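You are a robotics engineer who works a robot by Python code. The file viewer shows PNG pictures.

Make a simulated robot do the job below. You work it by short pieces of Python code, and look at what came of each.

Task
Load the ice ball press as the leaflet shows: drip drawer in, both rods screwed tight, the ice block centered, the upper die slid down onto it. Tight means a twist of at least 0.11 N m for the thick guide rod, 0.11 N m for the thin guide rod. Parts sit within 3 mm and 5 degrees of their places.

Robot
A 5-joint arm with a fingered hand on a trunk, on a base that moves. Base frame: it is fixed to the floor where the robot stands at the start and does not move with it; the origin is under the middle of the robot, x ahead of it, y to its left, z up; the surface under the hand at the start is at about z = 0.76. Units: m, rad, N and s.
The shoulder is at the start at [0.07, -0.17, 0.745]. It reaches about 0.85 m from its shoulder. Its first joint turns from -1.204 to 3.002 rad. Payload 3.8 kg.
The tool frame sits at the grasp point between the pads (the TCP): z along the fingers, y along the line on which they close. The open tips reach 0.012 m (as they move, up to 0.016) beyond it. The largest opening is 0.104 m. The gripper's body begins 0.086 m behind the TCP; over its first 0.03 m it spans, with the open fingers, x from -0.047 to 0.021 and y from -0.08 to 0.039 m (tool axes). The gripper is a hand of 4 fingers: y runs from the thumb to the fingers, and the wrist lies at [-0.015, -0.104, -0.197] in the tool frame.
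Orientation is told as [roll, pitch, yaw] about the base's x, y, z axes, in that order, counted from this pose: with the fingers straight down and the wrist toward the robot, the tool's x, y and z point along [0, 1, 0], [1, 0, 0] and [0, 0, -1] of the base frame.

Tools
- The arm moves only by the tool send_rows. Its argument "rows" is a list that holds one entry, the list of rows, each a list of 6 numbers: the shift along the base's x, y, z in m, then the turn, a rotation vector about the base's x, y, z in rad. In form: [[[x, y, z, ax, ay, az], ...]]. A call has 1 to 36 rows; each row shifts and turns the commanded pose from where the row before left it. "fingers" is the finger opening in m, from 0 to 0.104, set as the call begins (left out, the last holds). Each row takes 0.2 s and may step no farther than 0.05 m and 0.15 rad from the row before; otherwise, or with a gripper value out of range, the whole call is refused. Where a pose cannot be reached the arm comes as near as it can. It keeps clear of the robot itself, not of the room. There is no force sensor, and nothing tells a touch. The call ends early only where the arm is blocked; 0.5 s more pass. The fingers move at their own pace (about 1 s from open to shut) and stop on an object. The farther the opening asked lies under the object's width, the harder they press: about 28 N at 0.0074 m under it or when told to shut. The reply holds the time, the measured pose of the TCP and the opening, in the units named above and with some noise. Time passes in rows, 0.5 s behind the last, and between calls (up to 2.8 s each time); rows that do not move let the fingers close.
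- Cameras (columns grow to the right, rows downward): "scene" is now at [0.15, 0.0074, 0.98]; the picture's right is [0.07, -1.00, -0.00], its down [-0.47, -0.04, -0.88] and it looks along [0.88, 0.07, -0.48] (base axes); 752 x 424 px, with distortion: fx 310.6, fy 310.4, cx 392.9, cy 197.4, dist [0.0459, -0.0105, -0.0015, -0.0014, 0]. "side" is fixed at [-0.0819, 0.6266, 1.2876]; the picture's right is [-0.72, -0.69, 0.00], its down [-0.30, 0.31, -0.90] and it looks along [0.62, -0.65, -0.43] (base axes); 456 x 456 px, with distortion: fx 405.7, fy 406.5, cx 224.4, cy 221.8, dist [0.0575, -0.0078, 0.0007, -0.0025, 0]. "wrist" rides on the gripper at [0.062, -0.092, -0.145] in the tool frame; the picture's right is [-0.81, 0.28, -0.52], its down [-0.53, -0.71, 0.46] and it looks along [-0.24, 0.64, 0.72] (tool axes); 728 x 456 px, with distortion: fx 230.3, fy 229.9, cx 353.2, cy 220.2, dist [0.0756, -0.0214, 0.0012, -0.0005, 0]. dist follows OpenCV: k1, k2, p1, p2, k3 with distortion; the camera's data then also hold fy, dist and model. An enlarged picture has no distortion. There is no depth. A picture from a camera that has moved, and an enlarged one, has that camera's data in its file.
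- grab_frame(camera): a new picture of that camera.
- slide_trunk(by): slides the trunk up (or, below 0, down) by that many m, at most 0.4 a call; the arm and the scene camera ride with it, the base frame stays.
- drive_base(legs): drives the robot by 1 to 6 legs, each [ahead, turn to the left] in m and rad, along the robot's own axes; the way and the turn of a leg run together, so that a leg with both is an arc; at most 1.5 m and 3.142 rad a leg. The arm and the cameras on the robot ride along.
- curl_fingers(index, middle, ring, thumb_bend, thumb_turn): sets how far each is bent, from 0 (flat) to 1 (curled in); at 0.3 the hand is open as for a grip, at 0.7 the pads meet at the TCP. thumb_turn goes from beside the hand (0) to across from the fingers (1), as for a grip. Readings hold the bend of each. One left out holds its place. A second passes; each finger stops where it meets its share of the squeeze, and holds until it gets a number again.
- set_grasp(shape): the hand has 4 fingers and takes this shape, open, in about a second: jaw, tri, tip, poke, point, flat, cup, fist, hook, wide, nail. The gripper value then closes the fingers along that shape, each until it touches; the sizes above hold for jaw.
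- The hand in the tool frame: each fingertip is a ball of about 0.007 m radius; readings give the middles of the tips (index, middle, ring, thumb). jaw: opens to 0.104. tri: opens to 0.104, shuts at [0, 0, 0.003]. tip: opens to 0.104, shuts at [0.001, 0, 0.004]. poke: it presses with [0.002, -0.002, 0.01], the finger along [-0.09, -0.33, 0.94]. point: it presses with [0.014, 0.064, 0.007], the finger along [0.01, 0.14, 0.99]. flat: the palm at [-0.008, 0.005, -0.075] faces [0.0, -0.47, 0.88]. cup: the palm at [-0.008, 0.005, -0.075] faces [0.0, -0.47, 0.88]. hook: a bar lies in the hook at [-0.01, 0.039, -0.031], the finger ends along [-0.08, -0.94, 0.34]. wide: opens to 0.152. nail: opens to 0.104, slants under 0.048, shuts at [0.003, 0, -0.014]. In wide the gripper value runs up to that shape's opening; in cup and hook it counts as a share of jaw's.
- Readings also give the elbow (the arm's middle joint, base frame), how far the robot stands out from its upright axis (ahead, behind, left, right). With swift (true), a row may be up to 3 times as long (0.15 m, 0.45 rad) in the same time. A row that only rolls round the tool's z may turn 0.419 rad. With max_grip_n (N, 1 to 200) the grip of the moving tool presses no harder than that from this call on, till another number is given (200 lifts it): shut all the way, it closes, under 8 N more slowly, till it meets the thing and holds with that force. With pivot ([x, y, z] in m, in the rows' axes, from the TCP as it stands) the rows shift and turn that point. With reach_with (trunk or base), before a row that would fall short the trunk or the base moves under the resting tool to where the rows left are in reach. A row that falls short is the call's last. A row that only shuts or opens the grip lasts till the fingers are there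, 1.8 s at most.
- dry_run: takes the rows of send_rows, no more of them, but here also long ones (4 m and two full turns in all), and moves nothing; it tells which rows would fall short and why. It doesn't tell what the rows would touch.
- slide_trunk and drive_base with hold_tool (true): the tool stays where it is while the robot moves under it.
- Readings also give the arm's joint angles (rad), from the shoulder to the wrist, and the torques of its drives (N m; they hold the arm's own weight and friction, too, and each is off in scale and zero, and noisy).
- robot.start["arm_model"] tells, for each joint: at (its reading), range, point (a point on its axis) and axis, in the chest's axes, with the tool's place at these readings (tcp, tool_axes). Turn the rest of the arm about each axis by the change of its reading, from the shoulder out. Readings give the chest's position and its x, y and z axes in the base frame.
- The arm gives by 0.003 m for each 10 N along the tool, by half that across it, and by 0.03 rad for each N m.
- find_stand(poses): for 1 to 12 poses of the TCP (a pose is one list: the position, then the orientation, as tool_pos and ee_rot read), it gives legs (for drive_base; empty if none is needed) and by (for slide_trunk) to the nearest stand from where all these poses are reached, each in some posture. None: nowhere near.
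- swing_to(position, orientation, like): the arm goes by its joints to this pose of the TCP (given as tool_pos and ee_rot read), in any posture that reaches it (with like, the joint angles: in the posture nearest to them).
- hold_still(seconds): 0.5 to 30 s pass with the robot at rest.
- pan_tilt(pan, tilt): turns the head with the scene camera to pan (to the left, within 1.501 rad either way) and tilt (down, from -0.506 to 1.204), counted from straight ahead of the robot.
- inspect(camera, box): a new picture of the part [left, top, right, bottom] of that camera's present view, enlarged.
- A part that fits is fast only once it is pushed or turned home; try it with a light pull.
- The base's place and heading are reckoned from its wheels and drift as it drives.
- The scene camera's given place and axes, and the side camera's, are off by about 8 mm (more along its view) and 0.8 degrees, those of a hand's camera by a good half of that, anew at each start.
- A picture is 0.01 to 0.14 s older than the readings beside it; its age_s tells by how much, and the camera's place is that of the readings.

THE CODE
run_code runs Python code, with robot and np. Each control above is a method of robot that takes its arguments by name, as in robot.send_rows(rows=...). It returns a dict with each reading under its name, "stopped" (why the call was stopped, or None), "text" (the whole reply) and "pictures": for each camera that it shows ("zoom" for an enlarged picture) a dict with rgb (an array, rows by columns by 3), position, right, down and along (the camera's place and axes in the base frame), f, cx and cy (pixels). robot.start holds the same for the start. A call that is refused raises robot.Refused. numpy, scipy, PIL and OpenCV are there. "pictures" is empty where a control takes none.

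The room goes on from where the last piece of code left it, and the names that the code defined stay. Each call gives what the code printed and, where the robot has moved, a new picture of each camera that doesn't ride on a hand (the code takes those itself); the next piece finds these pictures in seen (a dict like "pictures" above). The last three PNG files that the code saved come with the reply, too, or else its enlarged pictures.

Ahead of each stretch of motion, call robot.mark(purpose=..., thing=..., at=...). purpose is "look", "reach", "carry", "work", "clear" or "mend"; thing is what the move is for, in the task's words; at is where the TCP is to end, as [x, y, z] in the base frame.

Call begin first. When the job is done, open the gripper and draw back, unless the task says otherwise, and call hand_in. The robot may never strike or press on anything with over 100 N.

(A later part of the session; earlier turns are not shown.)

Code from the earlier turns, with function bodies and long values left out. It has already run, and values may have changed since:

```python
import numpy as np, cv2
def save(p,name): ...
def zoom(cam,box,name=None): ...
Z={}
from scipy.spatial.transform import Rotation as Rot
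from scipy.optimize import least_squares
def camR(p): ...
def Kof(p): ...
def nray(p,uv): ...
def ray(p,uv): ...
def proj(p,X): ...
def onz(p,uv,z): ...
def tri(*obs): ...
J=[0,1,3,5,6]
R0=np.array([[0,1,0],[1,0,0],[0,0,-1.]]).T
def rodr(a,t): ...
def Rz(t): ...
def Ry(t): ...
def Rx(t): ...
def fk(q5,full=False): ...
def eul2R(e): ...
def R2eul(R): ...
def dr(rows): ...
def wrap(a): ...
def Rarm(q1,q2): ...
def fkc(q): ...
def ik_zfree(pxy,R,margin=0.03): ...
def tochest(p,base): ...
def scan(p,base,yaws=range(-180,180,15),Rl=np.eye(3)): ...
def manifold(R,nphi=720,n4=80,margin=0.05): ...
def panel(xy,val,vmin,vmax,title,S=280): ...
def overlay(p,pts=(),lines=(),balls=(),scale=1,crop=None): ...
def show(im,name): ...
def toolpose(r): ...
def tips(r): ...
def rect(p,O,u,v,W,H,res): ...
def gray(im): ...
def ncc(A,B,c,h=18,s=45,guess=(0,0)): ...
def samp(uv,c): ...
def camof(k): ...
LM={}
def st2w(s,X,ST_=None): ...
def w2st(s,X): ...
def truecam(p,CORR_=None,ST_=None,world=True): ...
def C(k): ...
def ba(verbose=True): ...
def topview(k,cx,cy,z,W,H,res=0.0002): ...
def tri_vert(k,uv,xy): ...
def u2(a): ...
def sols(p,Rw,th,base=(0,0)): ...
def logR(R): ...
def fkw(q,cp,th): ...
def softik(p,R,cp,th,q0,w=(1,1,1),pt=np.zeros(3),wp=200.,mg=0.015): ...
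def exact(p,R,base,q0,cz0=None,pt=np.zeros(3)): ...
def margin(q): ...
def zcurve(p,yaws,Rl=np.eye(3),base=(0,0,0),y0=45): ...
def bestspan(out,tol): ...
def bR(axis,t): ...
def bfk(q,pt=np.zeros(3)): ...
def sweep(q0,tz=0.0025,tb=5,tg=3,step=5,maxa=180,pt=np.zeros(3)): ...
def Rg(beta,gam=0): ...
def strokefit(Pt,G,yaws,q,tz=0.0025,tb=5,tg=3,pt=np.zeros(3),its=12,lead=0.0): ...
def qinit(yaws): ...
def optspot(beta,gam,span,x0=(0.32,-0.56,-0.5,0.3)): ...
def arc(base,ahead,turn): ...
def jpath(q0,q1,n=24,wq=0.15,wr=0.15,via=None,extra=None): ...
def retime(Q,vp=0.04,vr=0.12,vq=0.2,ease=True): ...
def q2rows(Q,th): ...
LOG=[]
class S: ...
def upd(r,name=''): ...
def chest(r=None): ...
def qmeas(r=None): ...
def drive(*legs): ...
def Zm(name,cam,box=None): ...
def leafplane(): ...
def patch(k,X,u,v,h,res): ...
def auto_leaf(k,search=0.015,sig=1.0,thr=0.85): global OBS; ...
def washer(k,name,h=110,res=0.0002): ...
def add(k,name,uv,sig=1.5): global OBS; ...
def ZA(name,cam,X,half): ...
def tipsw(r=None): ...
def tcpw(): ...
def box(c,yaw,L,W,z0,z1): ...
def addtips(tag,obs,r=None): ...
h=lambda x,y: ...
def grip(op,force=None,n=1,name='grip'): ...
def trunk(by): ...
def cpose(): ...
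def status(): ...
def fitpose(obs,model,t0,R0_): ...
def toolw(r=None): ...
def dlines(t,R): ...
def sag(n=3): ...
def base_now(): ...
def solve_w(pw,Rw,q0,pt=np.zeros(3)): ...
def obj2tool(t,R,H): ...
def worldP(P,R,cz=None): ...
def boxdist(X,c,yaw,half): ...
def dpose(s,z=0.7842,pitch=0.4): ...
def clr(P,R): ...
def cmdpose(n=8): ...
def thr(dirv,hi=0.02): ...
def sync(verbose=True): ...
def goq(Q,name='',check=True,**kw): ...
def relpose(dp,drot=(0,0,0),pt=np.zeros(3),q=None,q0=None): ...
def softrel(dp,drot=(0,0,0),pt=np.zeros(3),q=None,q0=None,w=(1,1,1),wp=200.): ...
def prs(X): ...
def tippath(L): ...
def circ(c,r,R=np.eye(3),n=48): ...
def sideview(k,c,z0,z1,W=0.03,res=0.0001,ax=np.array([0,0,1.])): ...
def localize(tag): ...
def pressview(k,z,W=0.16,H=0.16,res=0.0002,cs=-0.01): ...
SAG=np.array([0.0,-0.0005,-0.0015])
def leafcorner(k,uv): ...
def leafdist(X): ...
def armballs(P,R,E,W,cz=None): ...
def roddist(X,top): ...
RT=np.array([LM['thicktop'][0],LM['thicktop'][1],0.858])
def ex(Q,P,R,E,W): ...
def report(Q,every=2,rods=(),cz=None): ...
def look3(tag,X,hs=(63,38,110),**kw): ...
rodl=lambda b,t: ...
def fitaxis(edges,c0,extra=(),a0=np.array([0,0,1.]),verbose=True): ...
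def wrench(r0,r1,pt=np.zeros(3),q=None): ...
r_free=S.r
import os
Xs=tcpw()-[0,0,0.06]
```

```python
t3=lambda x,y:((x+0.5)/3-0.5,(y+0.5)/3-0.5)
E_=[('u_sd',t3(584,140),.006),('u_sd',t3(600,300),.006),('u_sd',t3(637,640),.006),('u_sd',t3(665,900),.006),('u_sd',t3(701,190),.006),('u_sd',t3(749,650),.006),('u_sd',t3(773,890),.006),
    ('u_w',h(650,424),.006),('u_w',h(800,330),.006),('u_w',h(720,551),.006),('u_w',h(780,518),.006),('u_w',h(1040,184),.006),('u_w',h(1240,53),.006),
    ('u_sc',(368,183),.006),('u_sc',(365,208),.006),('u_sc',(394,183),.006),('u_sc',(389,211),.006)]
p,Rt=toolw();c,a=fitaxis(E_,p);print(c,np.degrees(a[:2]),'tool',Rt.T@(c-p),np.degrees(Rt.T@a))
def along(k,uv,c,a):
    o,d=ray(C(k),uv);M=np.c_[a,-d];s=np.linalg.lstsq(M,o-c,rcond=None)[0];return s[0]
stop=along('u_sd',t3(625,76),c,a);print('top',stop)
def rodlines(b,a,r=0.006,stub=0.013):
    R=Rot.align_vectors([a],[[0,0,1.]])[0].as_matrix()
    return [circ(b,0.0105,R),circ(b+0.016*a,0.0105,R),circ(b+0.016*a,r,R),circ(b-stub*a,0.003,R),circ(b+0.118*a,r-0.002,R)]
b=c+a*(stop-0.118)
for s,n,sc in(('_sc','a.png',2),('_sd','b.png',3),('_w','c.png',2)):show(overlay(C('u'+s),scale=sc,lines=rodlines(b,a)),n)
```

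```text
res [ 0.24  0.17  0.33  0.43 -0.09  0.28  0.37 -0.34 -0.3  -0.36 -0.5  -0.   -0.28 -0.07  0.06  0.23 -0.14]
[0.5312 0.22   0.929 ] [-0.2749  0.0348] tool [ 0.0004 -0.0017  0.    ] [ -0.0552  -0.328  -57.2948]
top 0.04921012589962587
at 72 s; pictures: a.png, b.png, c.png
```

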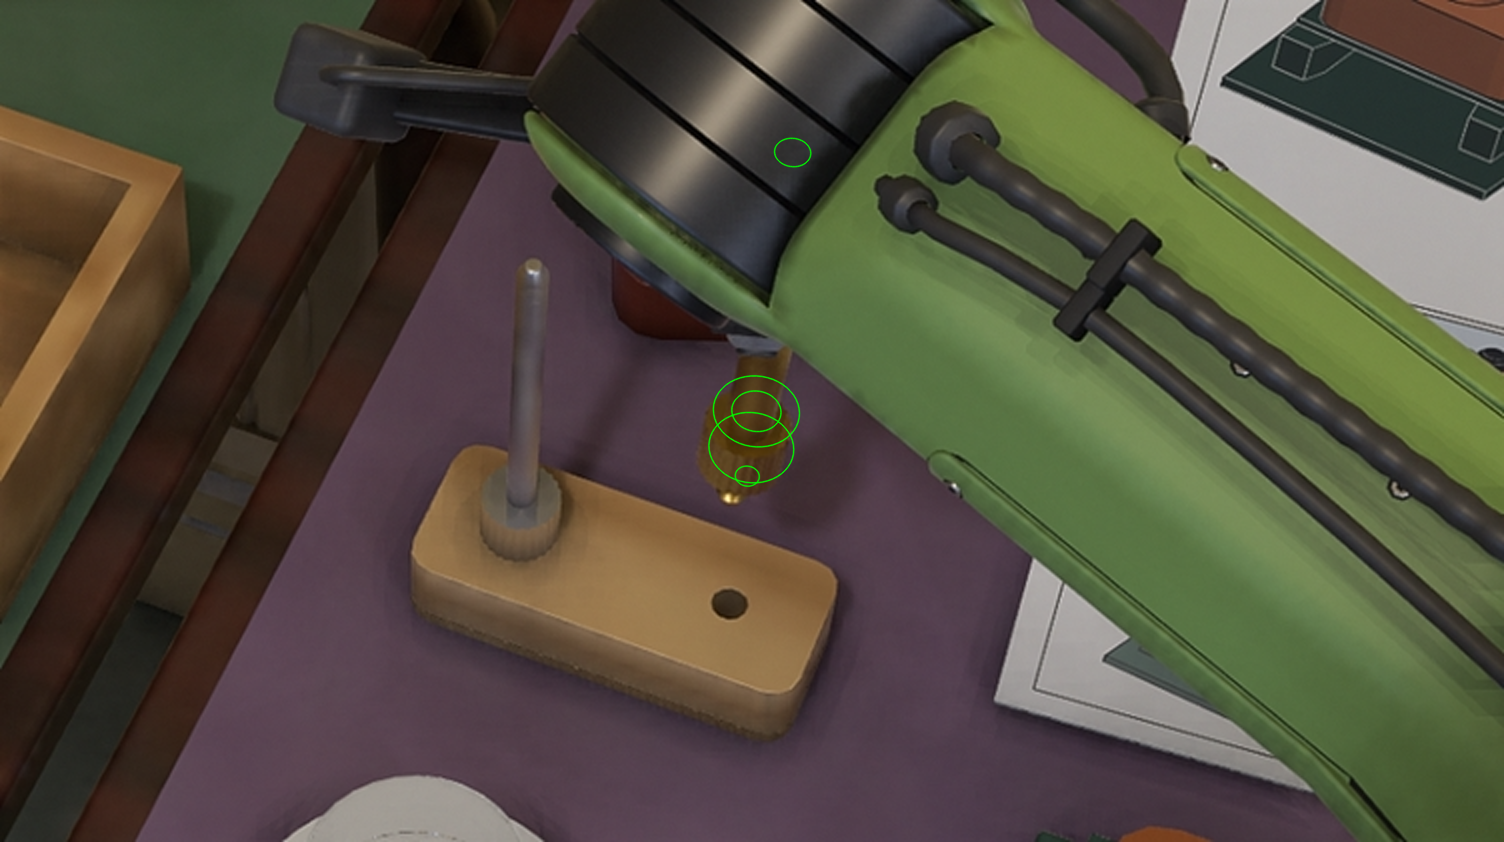

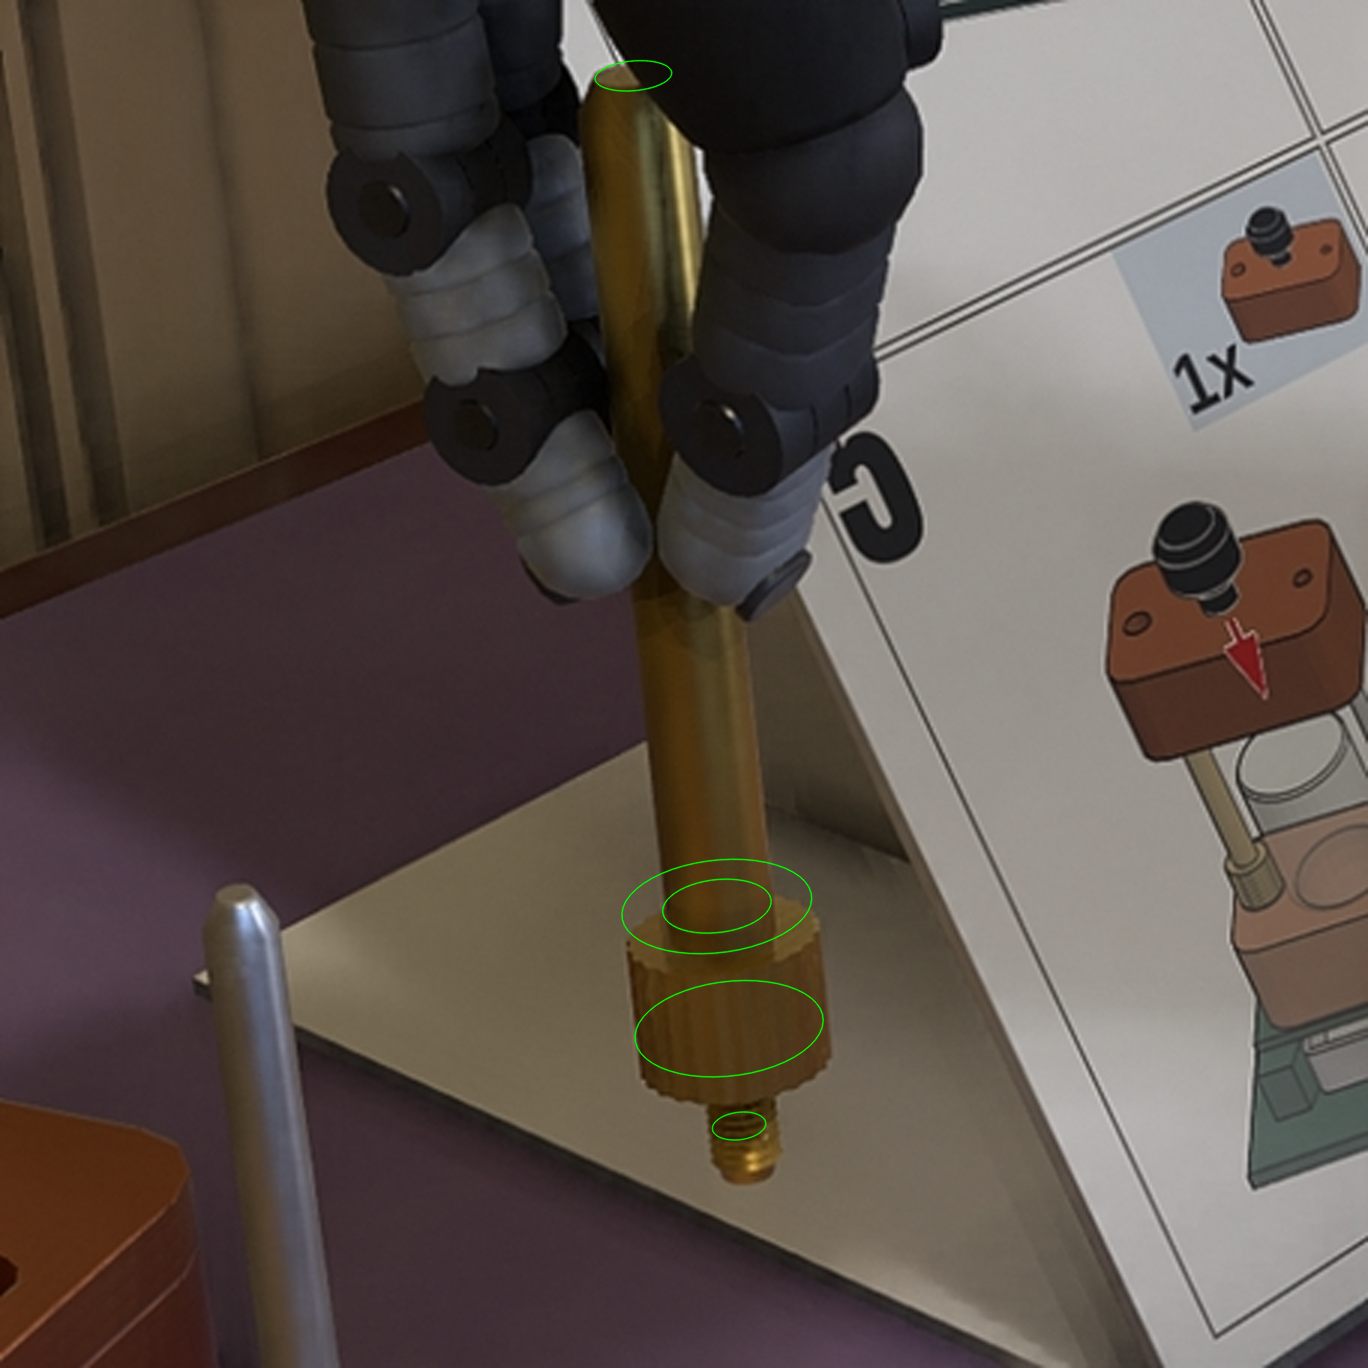

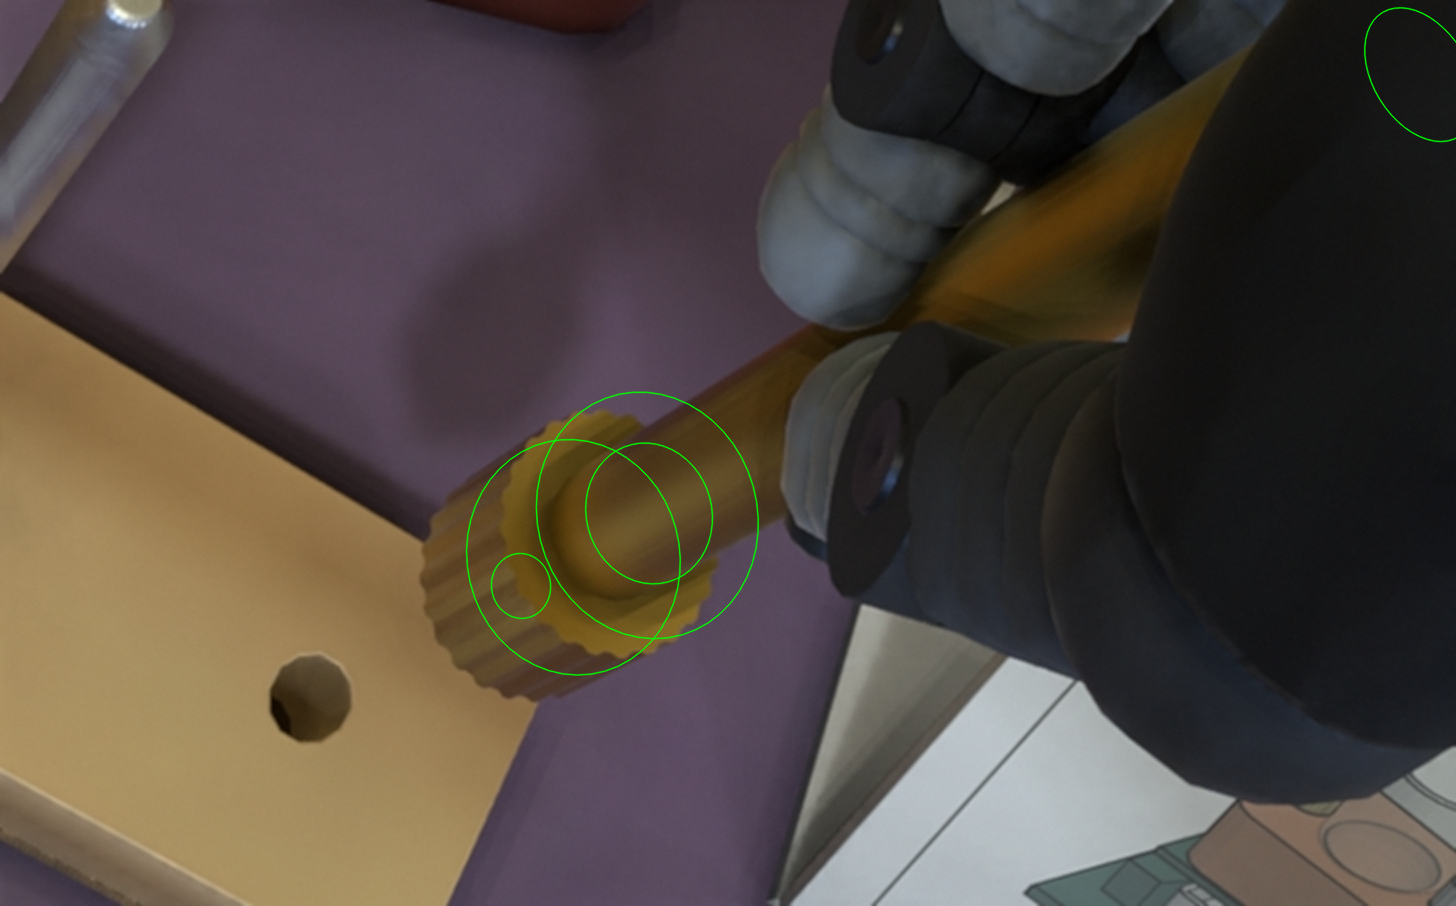

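```python
def segd(P,u):
    A=P[:-1];B=P[1:];t=np.clip(((u-A)*(B-A)).sum(1)/((B-A)**2).sum(1),0,1);D=u-(A+t[:,None]*(B-A));i=np.argmin((D**2).sum(1));e=B[i]-A[i]
    return np.linalg.norm(D[i])*np.sign(e[0]*D[i][1]-e[1]*D[i][0])
def fitrod(obs,b0,a0=np.array([0,0,1.]),verbose=True,free_stub=False):
    """obs: (picture, uv, kind, height, radius); kind 'e' outline, 'c' on a circle, 'p' centre point"""
    cams={o[0]:C(o[0]) for o in obs};rays=[ray(cams[o[0]],o[1]) for o in obs];sg={}
    def un(v): a=np.array([v[3],v[4],1.]);return v[:3],a/np.linalg.norm(a)
    def f(v):
        b,a=un(v);R=Rot.align_vectors([a],[[0,0,1.]])[0].as_matrix();out=[]
        for i,((k,uv,kind,hh,r),(o,d)) in enumerate(zip(obs,rays)):
            p=cams[k];mm=1000*((b-o)@camR(p)[:,2])/p['f']
            if hh=='stub':hh=-v[5]
            if kind=='e':
                n=np.cross(d,a);n/=np.linalg.norm(n);x=(o-b)@n;out.append((x-sg.setdefault(i,np.sign(x))*r)*1000)
            elif kind=='c':out.append(segd(proj(p,circ(b+hh*a,r,R)),np.array(uv))*mm)
            else:out+=list((proj(p,b+hh*a)[0]-uv)*mm)
        return np.r_[out,(v[5]-STUB)*(100 if free_stub else 1e4)]
    s=least_squares(f,np.r_[b0,a0[0]/a0[2],a0[1]/a0[2],STUB],x_scale=[.001]*3+[.01]*2+[.001],loss='soft_l1',f_scale=0.4)
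    if verbose:print('res',s.fun.round(1),'stub',s.x[5])
    return un(s.x)
STUB=0.014;RC_=0.0104
ob=[(k,uv,'e',0,r) for k,uv,r in E_]
ob+=[('u_w',h(*uv),'c',0.016,RC_) for uv in((595,412),(530,445),(502,525),(535,618),(620,656),(700,610),(716,565))]
ob+=[('u_w',h(*uv),'c',0.0,RC_) for uv in((421,575),(440,650),(490,688),(535,699),(435,515))]
ob+=[('u_sd',t3(*uv),'c',0.016,RC_) for uv in((627,945),(680,972),(740,968),(800,945),(820,915),(790,900),(650,917))]
ob+=[('u_sd',t3(*uv),'c',0.0,RC_) for uv in((645,1080),(690,1101),(790,1091),(828,1060))]
ob+=[('u_sd',t3(625,76),'p',0.118,0),('u_sd',t3(748,1171),'p','stub',0),('u_sc',h(730,495),'p','stub',0)]
ob+=[('u_sc',h(*uv),'c',0.0,RC_) for uv in((698,462),(710,485),(765,487))]
b,a=fitrod(ob,b,free_stub=True);p,Rt=toolw();print(b,np.degrees(a[:2]),'tool',Rt.T@(b-p),np.degrees(Rt.T@a))
for s,n,sc in(('_sc','a.png',2),('_sd','b.png',2),('_w','c.png',1)):show(overlay(C('u'+s),scale=sc,lines=rodlines(b,a,stub=0.015)),n)
```

```text
res [ 0.6  0.4  0.3  0.2  0.3  0.3  0.1 -0.4 -0.4 -0.5 -0.6 -0.1 -0.5  0.3  1.8  0.3  1.4  0.3  0.4  0.4  0.5 -0.1 -0.3 -0.2  0.3  0.5 -0.2 -0.2  0.5  0.1 -0.2
 -0.3 -0.3  0.8  0.2  0.  -0.2 -0.2  0.1  0.1  0.4 -0.3 -0.1  0.2 -0.2 -0.5 -0.4  0.4 -0.2 -0. ] stub 0.013884492487552977
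[0.5281 0.2218 0.8579] [ 4.5186 -2.6447] tool [ 0.0027 -0.0046  0.0711] [ -3.1556   4.2046 -57.0541]
at 72 s; pictures: a.png, b.png, c.png
```

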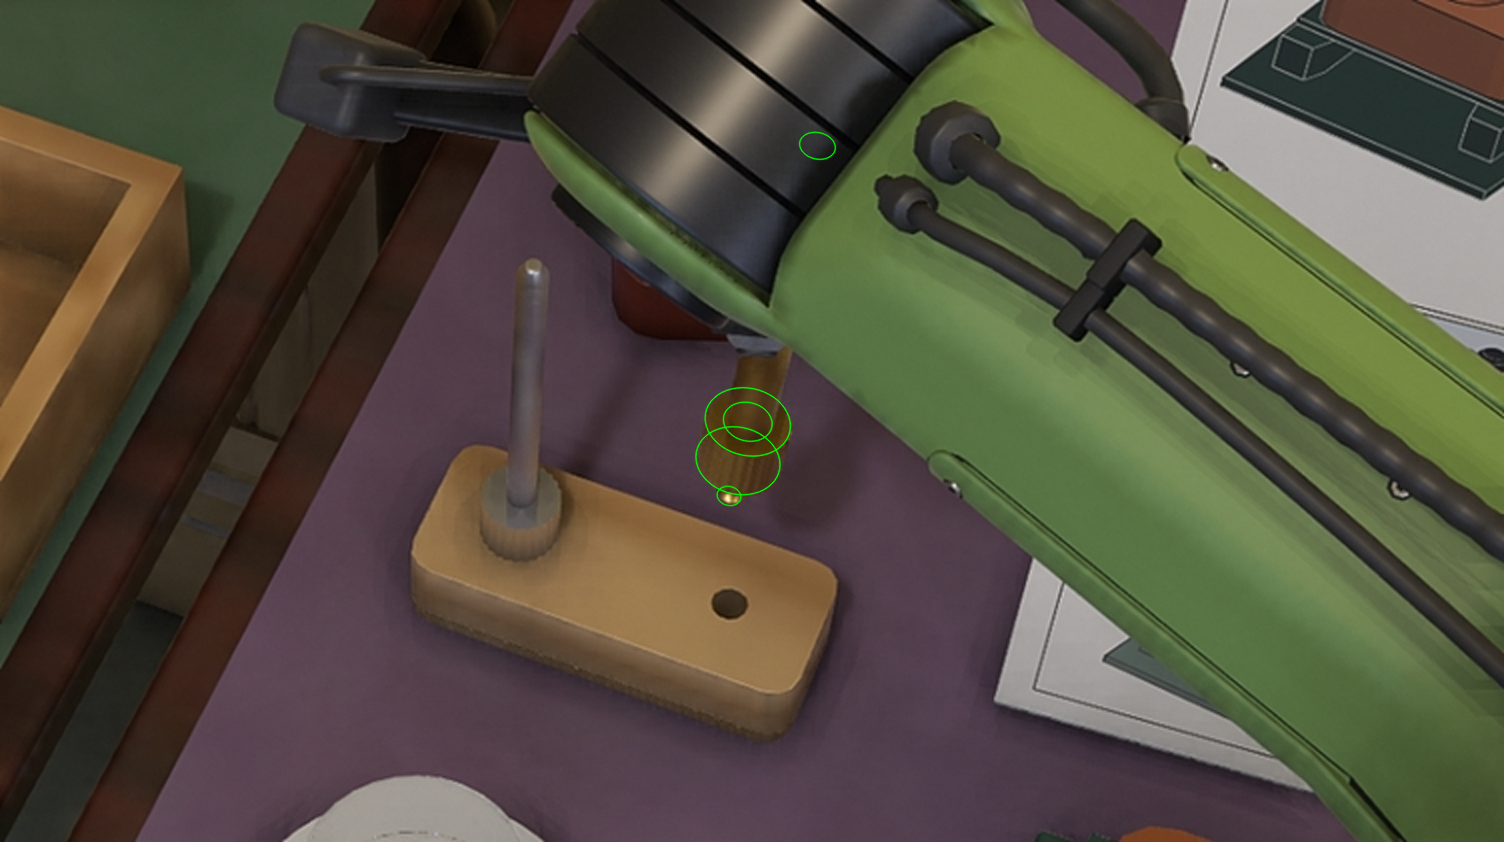

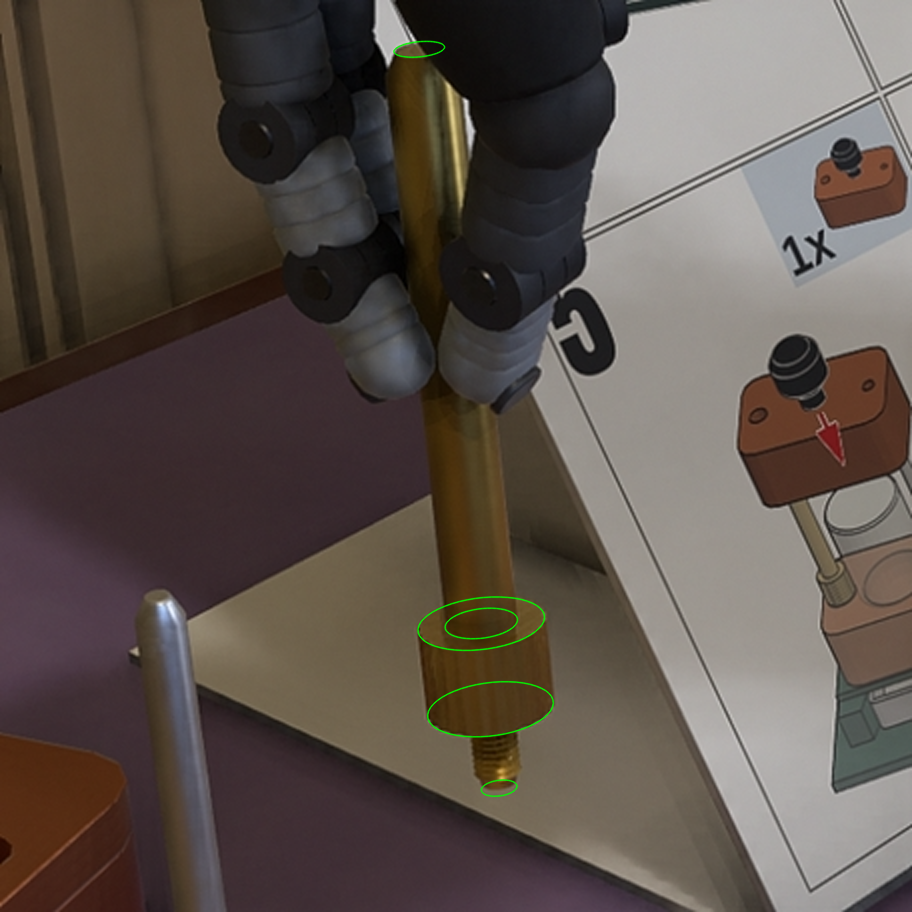

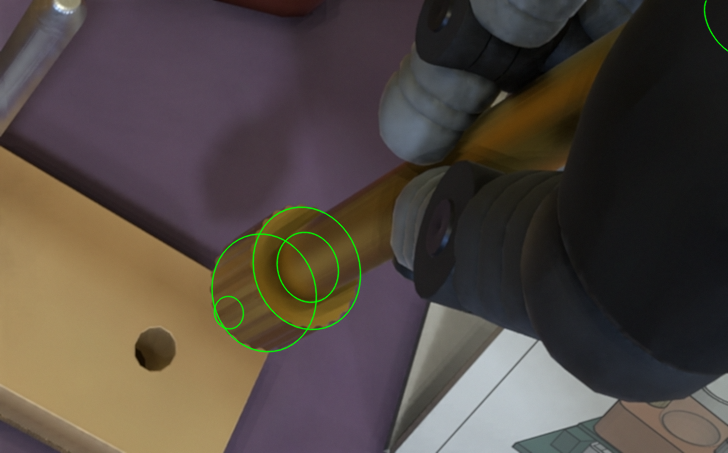

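```python
STUB=0.0139
RB=Rt.T@(b-p);RA=Rt.T@a
def Gof(upt):
    y=np.array([0,1.,0]);y=y-upt*(y@upt);y/=np.linalg.norm(y);return np.array([y,np.cross(upt,y),upt])
def chestxy(Xw):
    cp,th=cpose();return Rz(-th)@(w2st(S.stand,Xw)-SAG-cp)
HY=chestxy(LM['yellow']);print(HY,np.hypot(*HY[:2]),np.degrees(np.arctan2(HY[1],HY[0])))
def beststroke(xy,upt,pt,y0,y1,n=13,lead=0.00125,z0=-0.503,**kw):
    yaws=np.radians(np.linspace(y0,y1,n))
    def f(v):
        q,b=strokefit(np.array([xy[0],xy[1],v[0]]),Gof(upt),yaws,qinit(yaws),its=25,pt=pt,lead=lead,**kw);f.o=(q,b);return np.linalg.norm(b,axis=1)**2
    s=least_squares(f,[z0],x_scale=0.01,diff_step=1e-5);f(s.x);return s.x[0],*f.o
pin=RB+RA*0.0675;print(pin)
for upt in(RA,(RA+[0,0,-1])/np.linalg.norm(RA+[0,0,-1]),np.array([0,0,-1.])):
    z,q,b_=beststroke(HY,upt,pin,5,-115);print(round(z,4),'\n dz',(b_[:,2]*2.5).round(1),'\n b',(b_[:,3]*5).round(1),'\n g',(b_[:,4]*3).round(1),'\n',q[0].round(2),q[-1].round(2))
```

```text
[ 0.2874 -0.4352 -0.603 ] 0.5215037734693335 -56.56302815313819
[-0.001   0.0004  0.0039]
-0.5053 
 dz [ 0.8  0.5  0.3  0.1 -0.  -0.1 -0.2 -0.2 -0.2 -0.2 -0.2 -0.2 -0.1] 
 b [-1.7  0.3  0.8  0.5  0.  -0.5 -0.9 -1.1 -1.1 -0.8 -0.2  0.5  0.9] 
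 g [-3.7 -4.4 -4.1 -3.7 -3.4 -3.4 -3.7 -4.1 -4.5 -4.8 -4.7 -4.1 -3. ] 
 [-0.93  1.25  1.82 -0.21  1.17] [-0.17  0.58  1.79 -1.97  1.98]
-0.5055 
 dz [ 0.3  0.3  0.2  0.1 -0.  -0.  -0.1 -0.1 -0.1 -0.1 -0.1 -0.1 -0.1] 
 b [-0.8  0.2  0.6  0.5  0.2 -0.  -0.2 -0.4 -0.4 -0.3  0.1  0.4  0.5] 
 g [-1.5 -2.3 -2.1 -1.7 -1.4 -1.3 -1.6 -2.  -2.4 -2.6 -2.6 -2.1 -1.2] 
 [-0.93  1.26  1.81 -0.2   1.18] [-0.2   0.58  1.82 -1.94  2.02]
-0.5053 
 dz [-0.1  0.1  0.  -0.  -0.   0.   0.   0.  -0.  -0.  -0.  -0.   0. ] 
 b [ 0.2  0.   0.1 -0.1 -0.2 -0.1  0.   0.  -0.  -0.   0.1  0.1 -0.3] 
 g [ 0.5 -0.4 -0.3  0.1  0.5  0.7  0.6  0.2 -0.2 -0.5 -0.5 -0.2  0.6] 
 [-0.93  1.26  1.81 -0.18  1.19] [-0.22  0.59  1.84 -1.91  2.06]
at 72 s; pictures: none, as the robot has not moved
```

```python
for y in range(-15,50,5):
    R=Rz(np.radians(y))@Gof(RA);q,cz,e=exact(np.array([HY[0],HY[1],0]),R,(0,0,0),np.array([-0.95,1.26,1.81,-0.18,1.19]),pt=pin)
    R=Rz(np.radians(y))@R0;q2,cz2,e=exact(np.array([HY[0],HY[1],0]),R,(0,0,0),np.array([-0.95,1.26,1.81,-0.18,1.19]),pt=pin)
    print(y,round(-cz,4),q.round(2),'| upright',round(-cz2,4),q2.round(2))
```

```text
-15 -0.5809 [-0.65  0.76  1.66 -0.4   0.91] | upright -0.5079 [-0.87  1.15  1.9  -0.5   1.36]
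-10 -0.5509 [-0.74  0.9   1.75 -0.39  0.98] | upright -0.5079 [-0.89  1.18  1.88 -0.42  1.32]
-5 -0.5374 [-0.79  0.98  1.78 -0.33  1.01] | upright -0.5071 [-0.91  1.21  1.85 -0.34  1.28]
0 -0.5289 [-0.83  1.05  1.78 -0.26  1.01] | upright -0.5057 [-0.93  1.25  1.83 -0.26  1.25]
5 -0.5223 [-0.86  1.1   1.77 -0.18  1.  ] | upright -0.5037 [-0.94  1.28  1.81 -0.18  1.21]
10 -0.5165 [-0.88  1.16  1.76 -0.11  0.99] | upright -0.5013 [-0.96  1.32  1.79 -0.11  1.18]
15 -0.5112 [-0.91  1.21  1.74 -0.03  0.97] | upright -0.4984 [-0.98  1.35  1.77 -0.03  1.14]
20 -0.5059 [-0.93  1.25  1.72  0.04  0.95] | upright -0.4951 [-0.99  1.39  1.74  0.04  1.1 ]
25 -0.5006 [-0.95  1.3   1.71  0.12  0.93] | upright -0.4916 [-1.01  1.43  1.72  0.11  1.07]
30 -0.4953 [-0.97  1.35  1.69  0.19  0.9 ] | upright -0.4878 [-1.03  1.47  1.7   0.18  1.03]
35 -0.4898 [-0.99  1.39  1.67  0.26  0.87] | upright -0.4838 [-1.04  1.5   1.68  0.24  0.99]
40 -0.4843 [-1.01  1.44  1.65  0.33  0.84] | upright -0.4798 [-1.06  1.54  1.66  0.31  0.95]
45 -0.4787 [-1.03  1.48  1.63  0.4   0.81] | upright -0.4756 [-1.08  1.58  1.64  0.37  0.91]
at 72 s; pictures: none, as the robot has not moved
```

```python
sync()
cp,th=cpose();print(np.array(S.r['tool_pos'])-fkw(S.q,cp,th)[0])
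SAG=np.array([0.0,0.0,-0.001]);HY=chestxy(LM['yellow'])
qY,cz,e=exact(np.array([HY[0],HY[1],0]),Rz(np.radians(20))@Gof(RA),(0,0,0),np.array([-0.93,1.25,1.72,0.04,0.95]),pt=pin);print(qY,cz)
stubt=RB-STUB*RA
def ex(Q,P,R,E,W):
    X,r,Pw,Rw=armballs(P,R,E,W);st=Pw+Rw@stubt
    return np.r_[2*np.maximum(0,0.04-(leafdist(X)-r)).ravel(),3*np.maximum(0,0.842-st[:,2]),0.08*(Rw@RA)[:,:2].ravel(),2*np.maximum(0,0.02-(roddist(X,LM['thintop'])-r)).ravel()]
Qd=retime(jpath(S.q,qY,n=14,wq=0.05,extra=ex),vp=0.025,vr=0.12,vq=0.2);report(Qd,rods=(LM['thintop'],))
P,R,_,_,_=bfk(Qd);Pw,Rw=worldP(P,R);print((Pw+Rw@stubt).round(4)[::2],(Pw+Rw@stubt)[-1]);print(dr(q2rows(Qd,chest()[1])))
```

```text
sync: up 0.0196 down 0.0199
[ 0.0007 -0.0005 -0.0022]
[-0.9315  1.2523  1.7232  0.0426  0.9486] 0.5062216683855348
0 [0.5322 0.2202 0.9302] [-0.1  0.   5.2] [-0.03  0.59  1.62 -1.32  1.19] leaf 0.080 ['0.059']
2 [0.5221 0.2019 0.9291] [-1.4 -2.8 14.3] [-0.16  0.64  1.72 -1.21  1.14] leaf 0.082 ['0.066']
4 [0.5068 0.1769 0.9274] [-2.8 -5.7 26.8] [-0.34  0.72  1.81 -1.03  1.1 ] leaf 0.088 ['0.081']
6 [0.4929 0.1532 0.927 ] [-3.6 -7.2 39.5] [-0.51  0.84  1.85 -0.8   1.1 ] leaf 0.099 ['0.100']
8 [0.4817 0.1328 0.9272] [-3.8 -7.  52.3] [-0.67  0.97  1.85 -0.57  1.11] leaf 0.112 ['0.114']
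10 [0.4723 0.1159 0.9272] [-3.8 -5.7 65.1] [-0.79  1.1   1.82 -0.34  1.08] leaf 0.125 ['0.128']
12 [0.4637 0.1003 0.9271] [-3.4 -4.6 77.8] [-0.88  1.19  1.77 -0.12  1.02] leaf 0.139 ['0.144']
14 [0.4571 0.0877 0.9275] [-3.2 -4.2 87.3] [-0.93  1.25  1.72  0.04  0.95] leaf 0.147 ['0.159']
[[0.5263 0.2231 0.8453]
 [0.5202 0.2029 0.8439]
 [0.5097 0.1776 0.8423]
 [0.498  0.155  0.842 ]
 [0.4864 0.1352 0.8421]
 [0.4755 0.1177 0.8421]
 [0.4655 0.1011 0.8419]
 [0.4583 0.0883 0.8423]] [0.4583 0.0883 0.8423]
every row is in reach
at 72 s; pictures: scene, side
```

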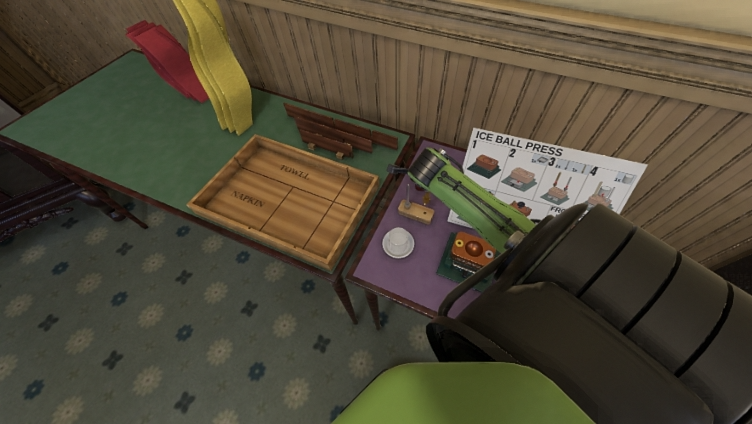

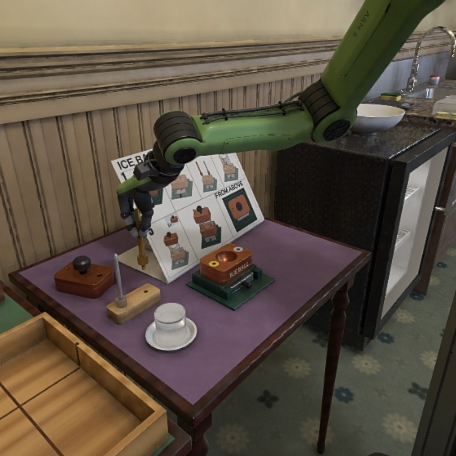

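```python
goq(Qd,'thick rod to hole');print(S.r['fingertips'])
def rodnow():
    p,Rt=toolw();return p+Rt@RB,Rt@RA
def lookrod(tag,hole,r=0.006,sc=(2,3,2),hs=(63,38,70),draw=True):
    b,a=rodnow()
    ZA(tag+'_sc','scene',b+[0,0,0.02],hs[0]);ZA(tag+'_sd','side',b+[0,0,0.04],hs[1]);ZA(tag+'_w','wrist',b+[0,0,0.0],hs[2])
    for s,n,k in zip(('_sc','_sd','_w'),('a.png','b.png','c.png'),sc):show(overlay(C(tag+s),scale=k,lines=rodlines(b,a,r,STUB) if draw else (),pts=[LM[hole]]),n)
lookrod('v','yellow');print(rodnow())
```

```text
t 75.3 tcp [0.4541 0.0947 0.929 ] rpy [-3.  -4.1 87.7] open 0.0022 | cz 1.4309 (1.4302) th 67.90 | meas-cmd [-0.3  1.6  0.5] [-0.14  0.13 -0.23] dq [ 0.002  0.006  0.001 -0.005  0.011] tau [-0.63  8.41  0.35  0.56  0.16]
[[0.0087, 0.0055, 0.0032], [-0.0088, 0.0087, 0.0034], [-0.0257, -0.0034, -0.0661], [0.0, -0.0093, 0.0031]]
(array([0.4579, 0.0895, 0.8577]), array([0.0024, 0.0023, 1.    ]))
at 75 s; pictures: scene, side, a.png, b.png, c.png
```

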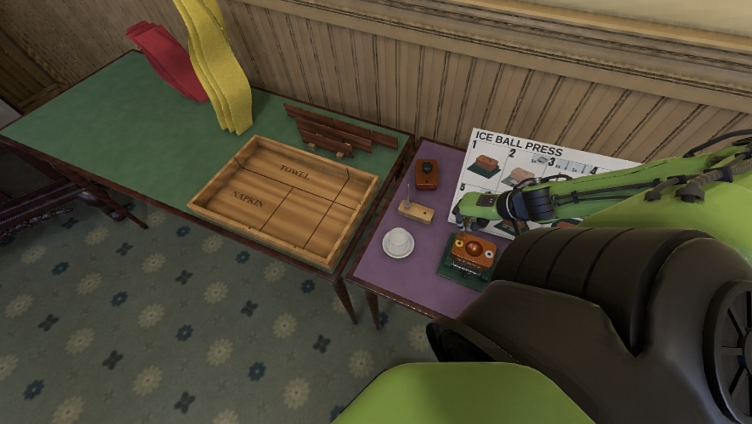

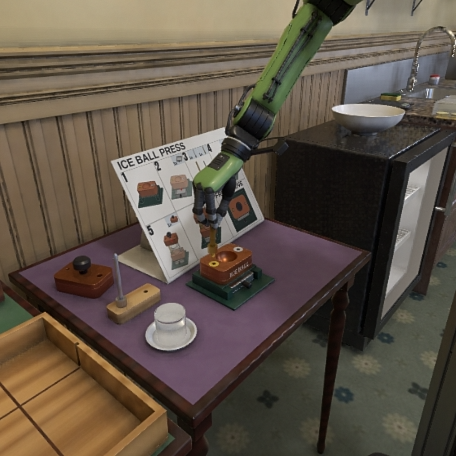

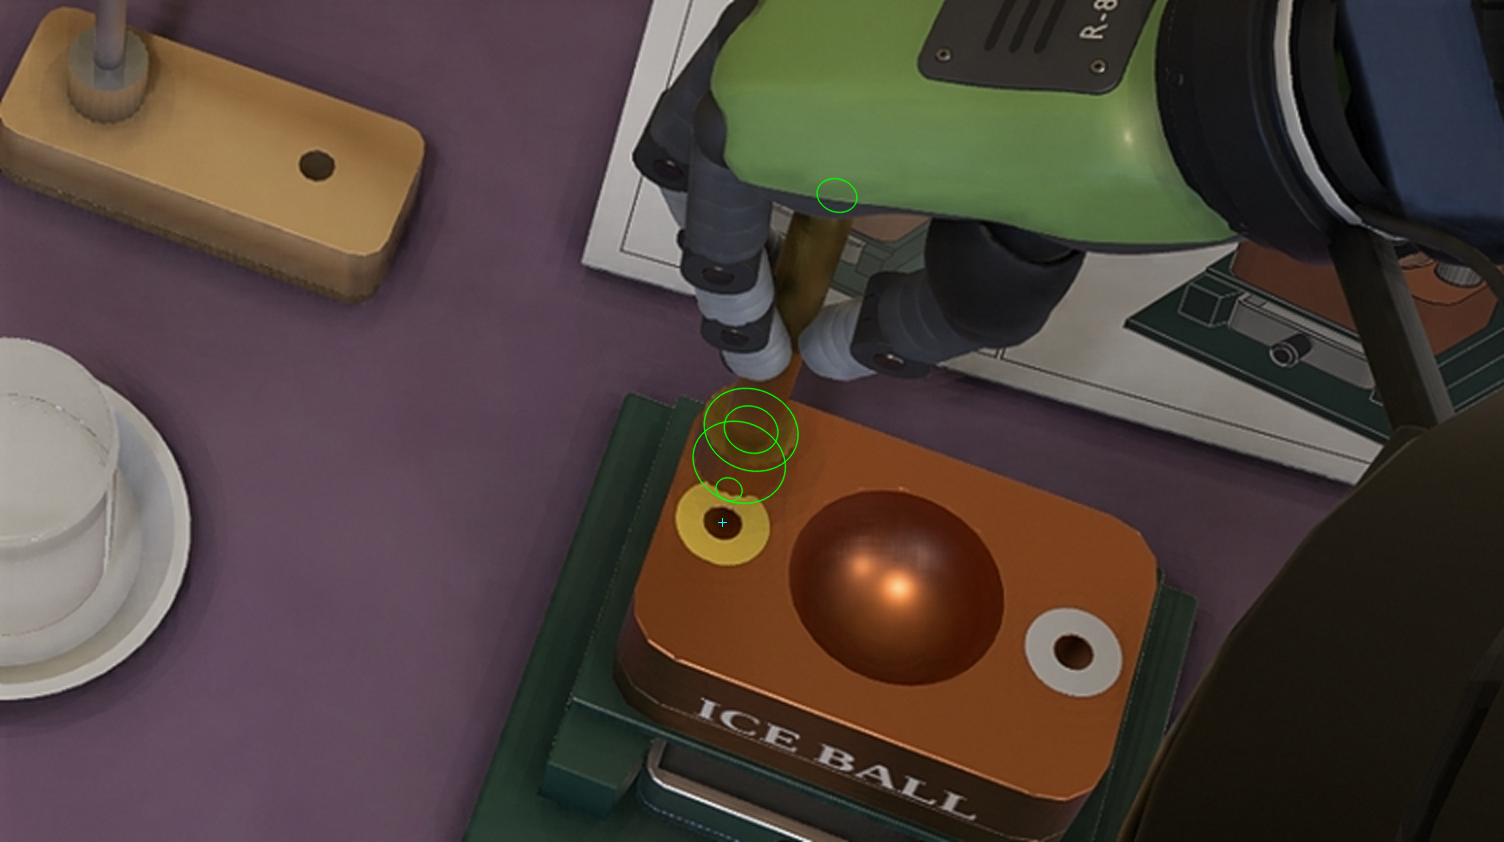

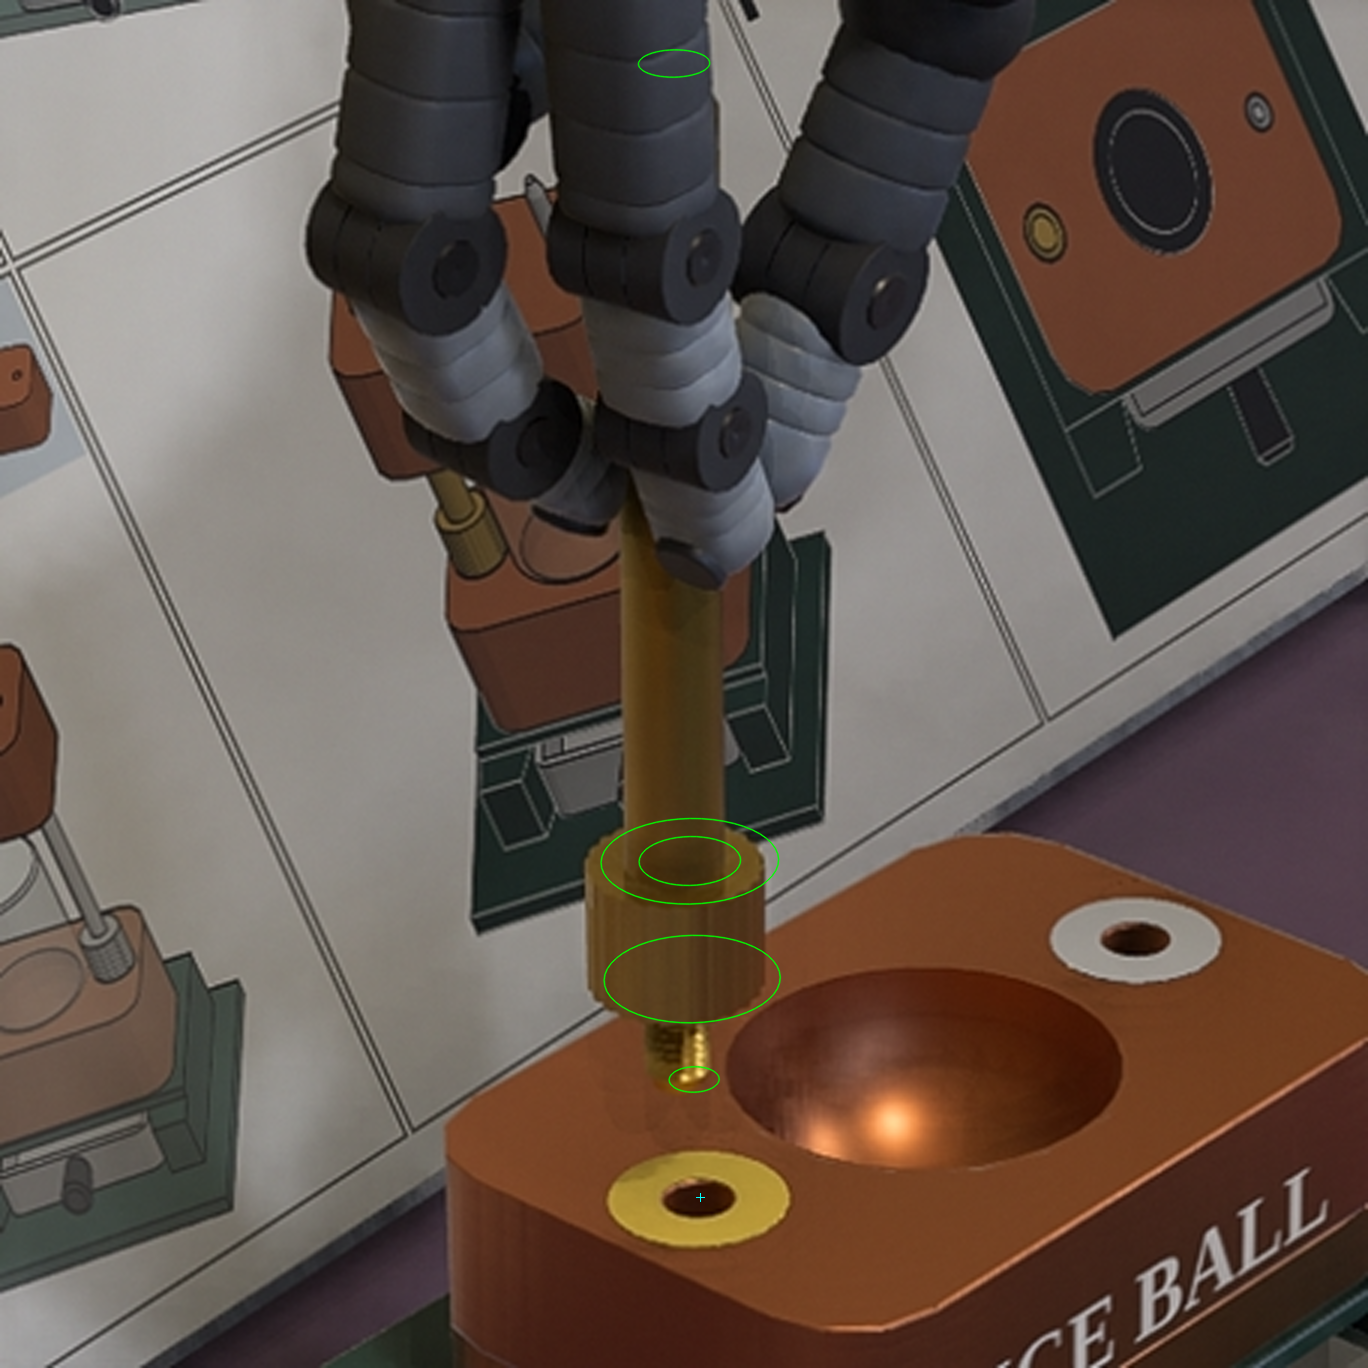

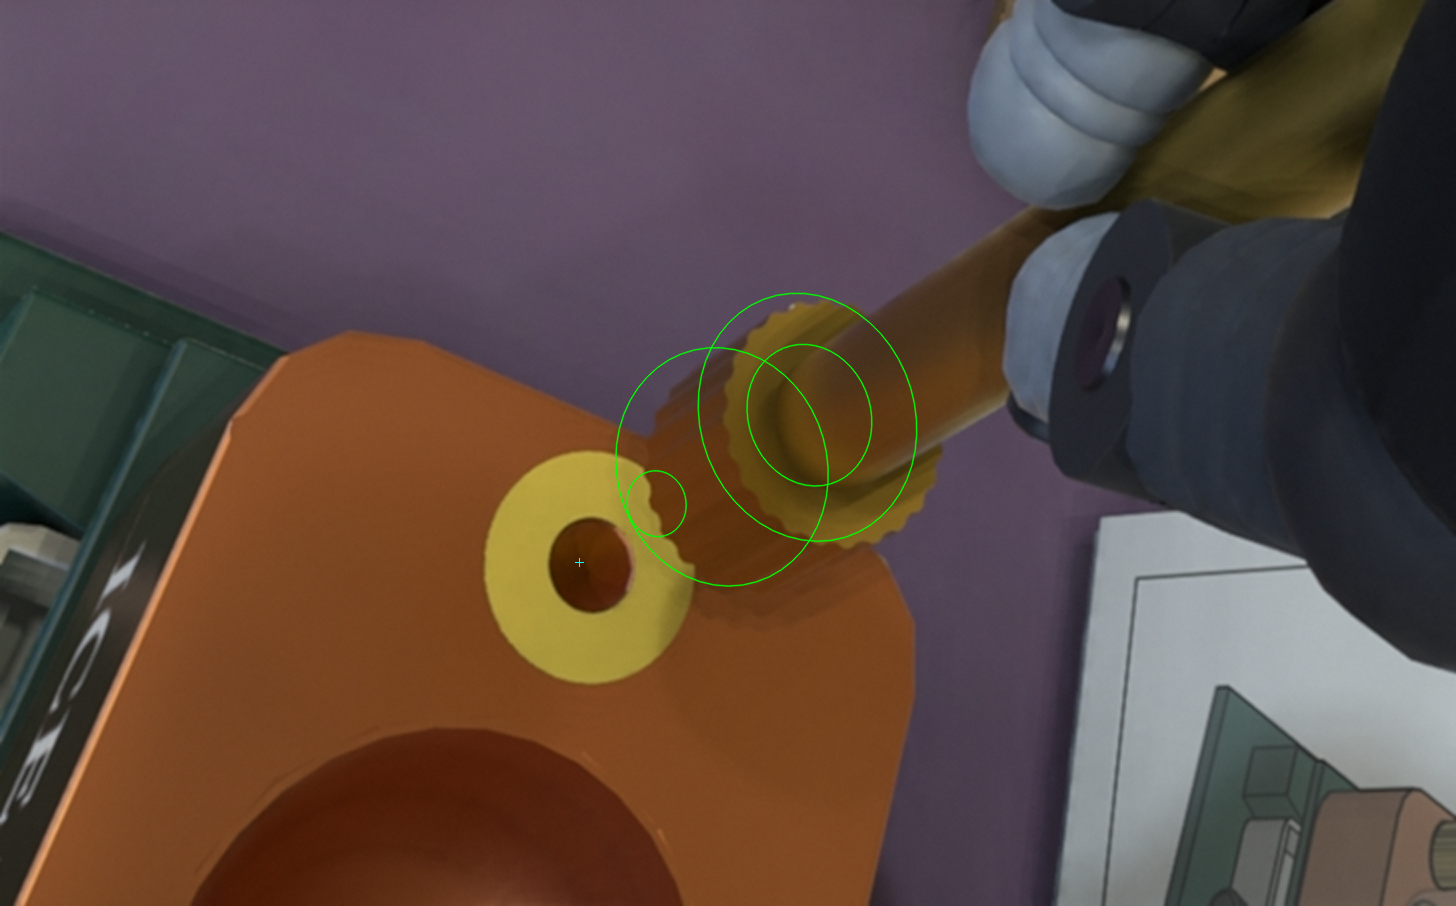

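```python
def anchor(k,X,uv):
    p=Z[k];p.setdefault('cx0',p['cx']);p.setdefault('cy0',p['cy']);p['cx'],p['cy']=p['cx0'],p['cy0']
    d=np.array(uv)-proj(C(k),X)[0];p['cx']+=d[0];p['cy']+=d[1];print('anchor',k,d.round(1))
anchor('v_sc',LM['yellow'],h(722.5,522.5));anchor('v_sd',LM['yellow'],t3(699,1198));anchor('v_w',LM['yellow'],h(590.5,565.5))
ob=[('v_sd',t3(*uv),'e',0,.006) for uv in((621,560),(623,700),(625,820),(721,600),(723,700),(725,820))]
ob+=[('v_w',h(*uv),'e',0,.006) for uv in((870,313),(1020,214),(945,434),(1003,403),(1335,3))]
ob+=[('v_sc',h(*uv),'e',0,.006) for uv in((795,220),(779,280),(851,228),(832,290),(790,395))]
ob+=[('v_w',h(*uv),'c',0.016,RC_) for uv in((820,298),(760,328),(725,410),(765,508),(850,547),(925,505),(942,455))]
ob+=[('v_w',h(*uv),'c',0.0,RC_) for uv in((645,465),(655,520),(690,565),(740,595),(665,400))]
ob+=[('v_sd',t3(*uv),'c',0.016,RC_) for uv in((586,865),(620,897),(680,906),(740,892),(765,865),(745,838),(605,838))]
ob+=[('v_sd',t3(*uv),'c',0.0,RC_) for uv in((590,985),(615,1012),(740,1012),(765,985))]
ob+=[('v_sd',t3(646,1045),'e',0,.004),('v_sd',t3(712,1045),'e',0,.004)]
ob+=[('v_sc',h(*uv),'c',0.0,RC_) for uv in((705,484),(735,497),(760,496))]
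b,a=fitrod(ob,rodnow()[0]);p,Rt=toolw();print(b,np.degrees(a[:2]),'tool',Rt.T@(b-p),np.degrees(Rt.T@a));print('stub tip - hole',(b-STUB*a-LM['yellow'])*1000)
for s,n,k in zip(('_sc','_sd','_w'),('a.png','b.png','c.png'),(2,2,1)):show(overlay(C('v'+s),scale=k,lines=rodlines(b,a,0.006,STUB)+[circ(LM['yellow'],0.011),circ(LM['yellow'],0.0045)]),n)
```

```text
anchor v_sc [0.2 0.2]
anchor v_sd [-0.3  0.2]
anchor v_w [5.5 1.7]
res [-0.   0.   0.1 -0.5 -0.3 -0.1  0.  -0.1 -0.5 -0.4 -0.3  0.5  1.4 -0.5  0.4 -0.1  0.3 -0.2 -0.1 -0.2  0.2  0.5  0.3 -0.1  0.  -0.1  0.5 -0.2  0.2 -0.  -0.1
 -0.   0.2 -0.2  0.1  0.  -0.   0.2  0.2  0.2  0.1  0.7  0.2  0.4  0. ] stub 0.0139
[0.4596 0.0901 0.8571] [-0.7196  0.1861] tool [ 0.001  -0.004   0.0719] [ -2.2998   4.2134 -57.0944]
stub tip - hole [ 1.4687  1.8106 16.7108]
at 75 s; pictures: a.png, b.png, c.png
```

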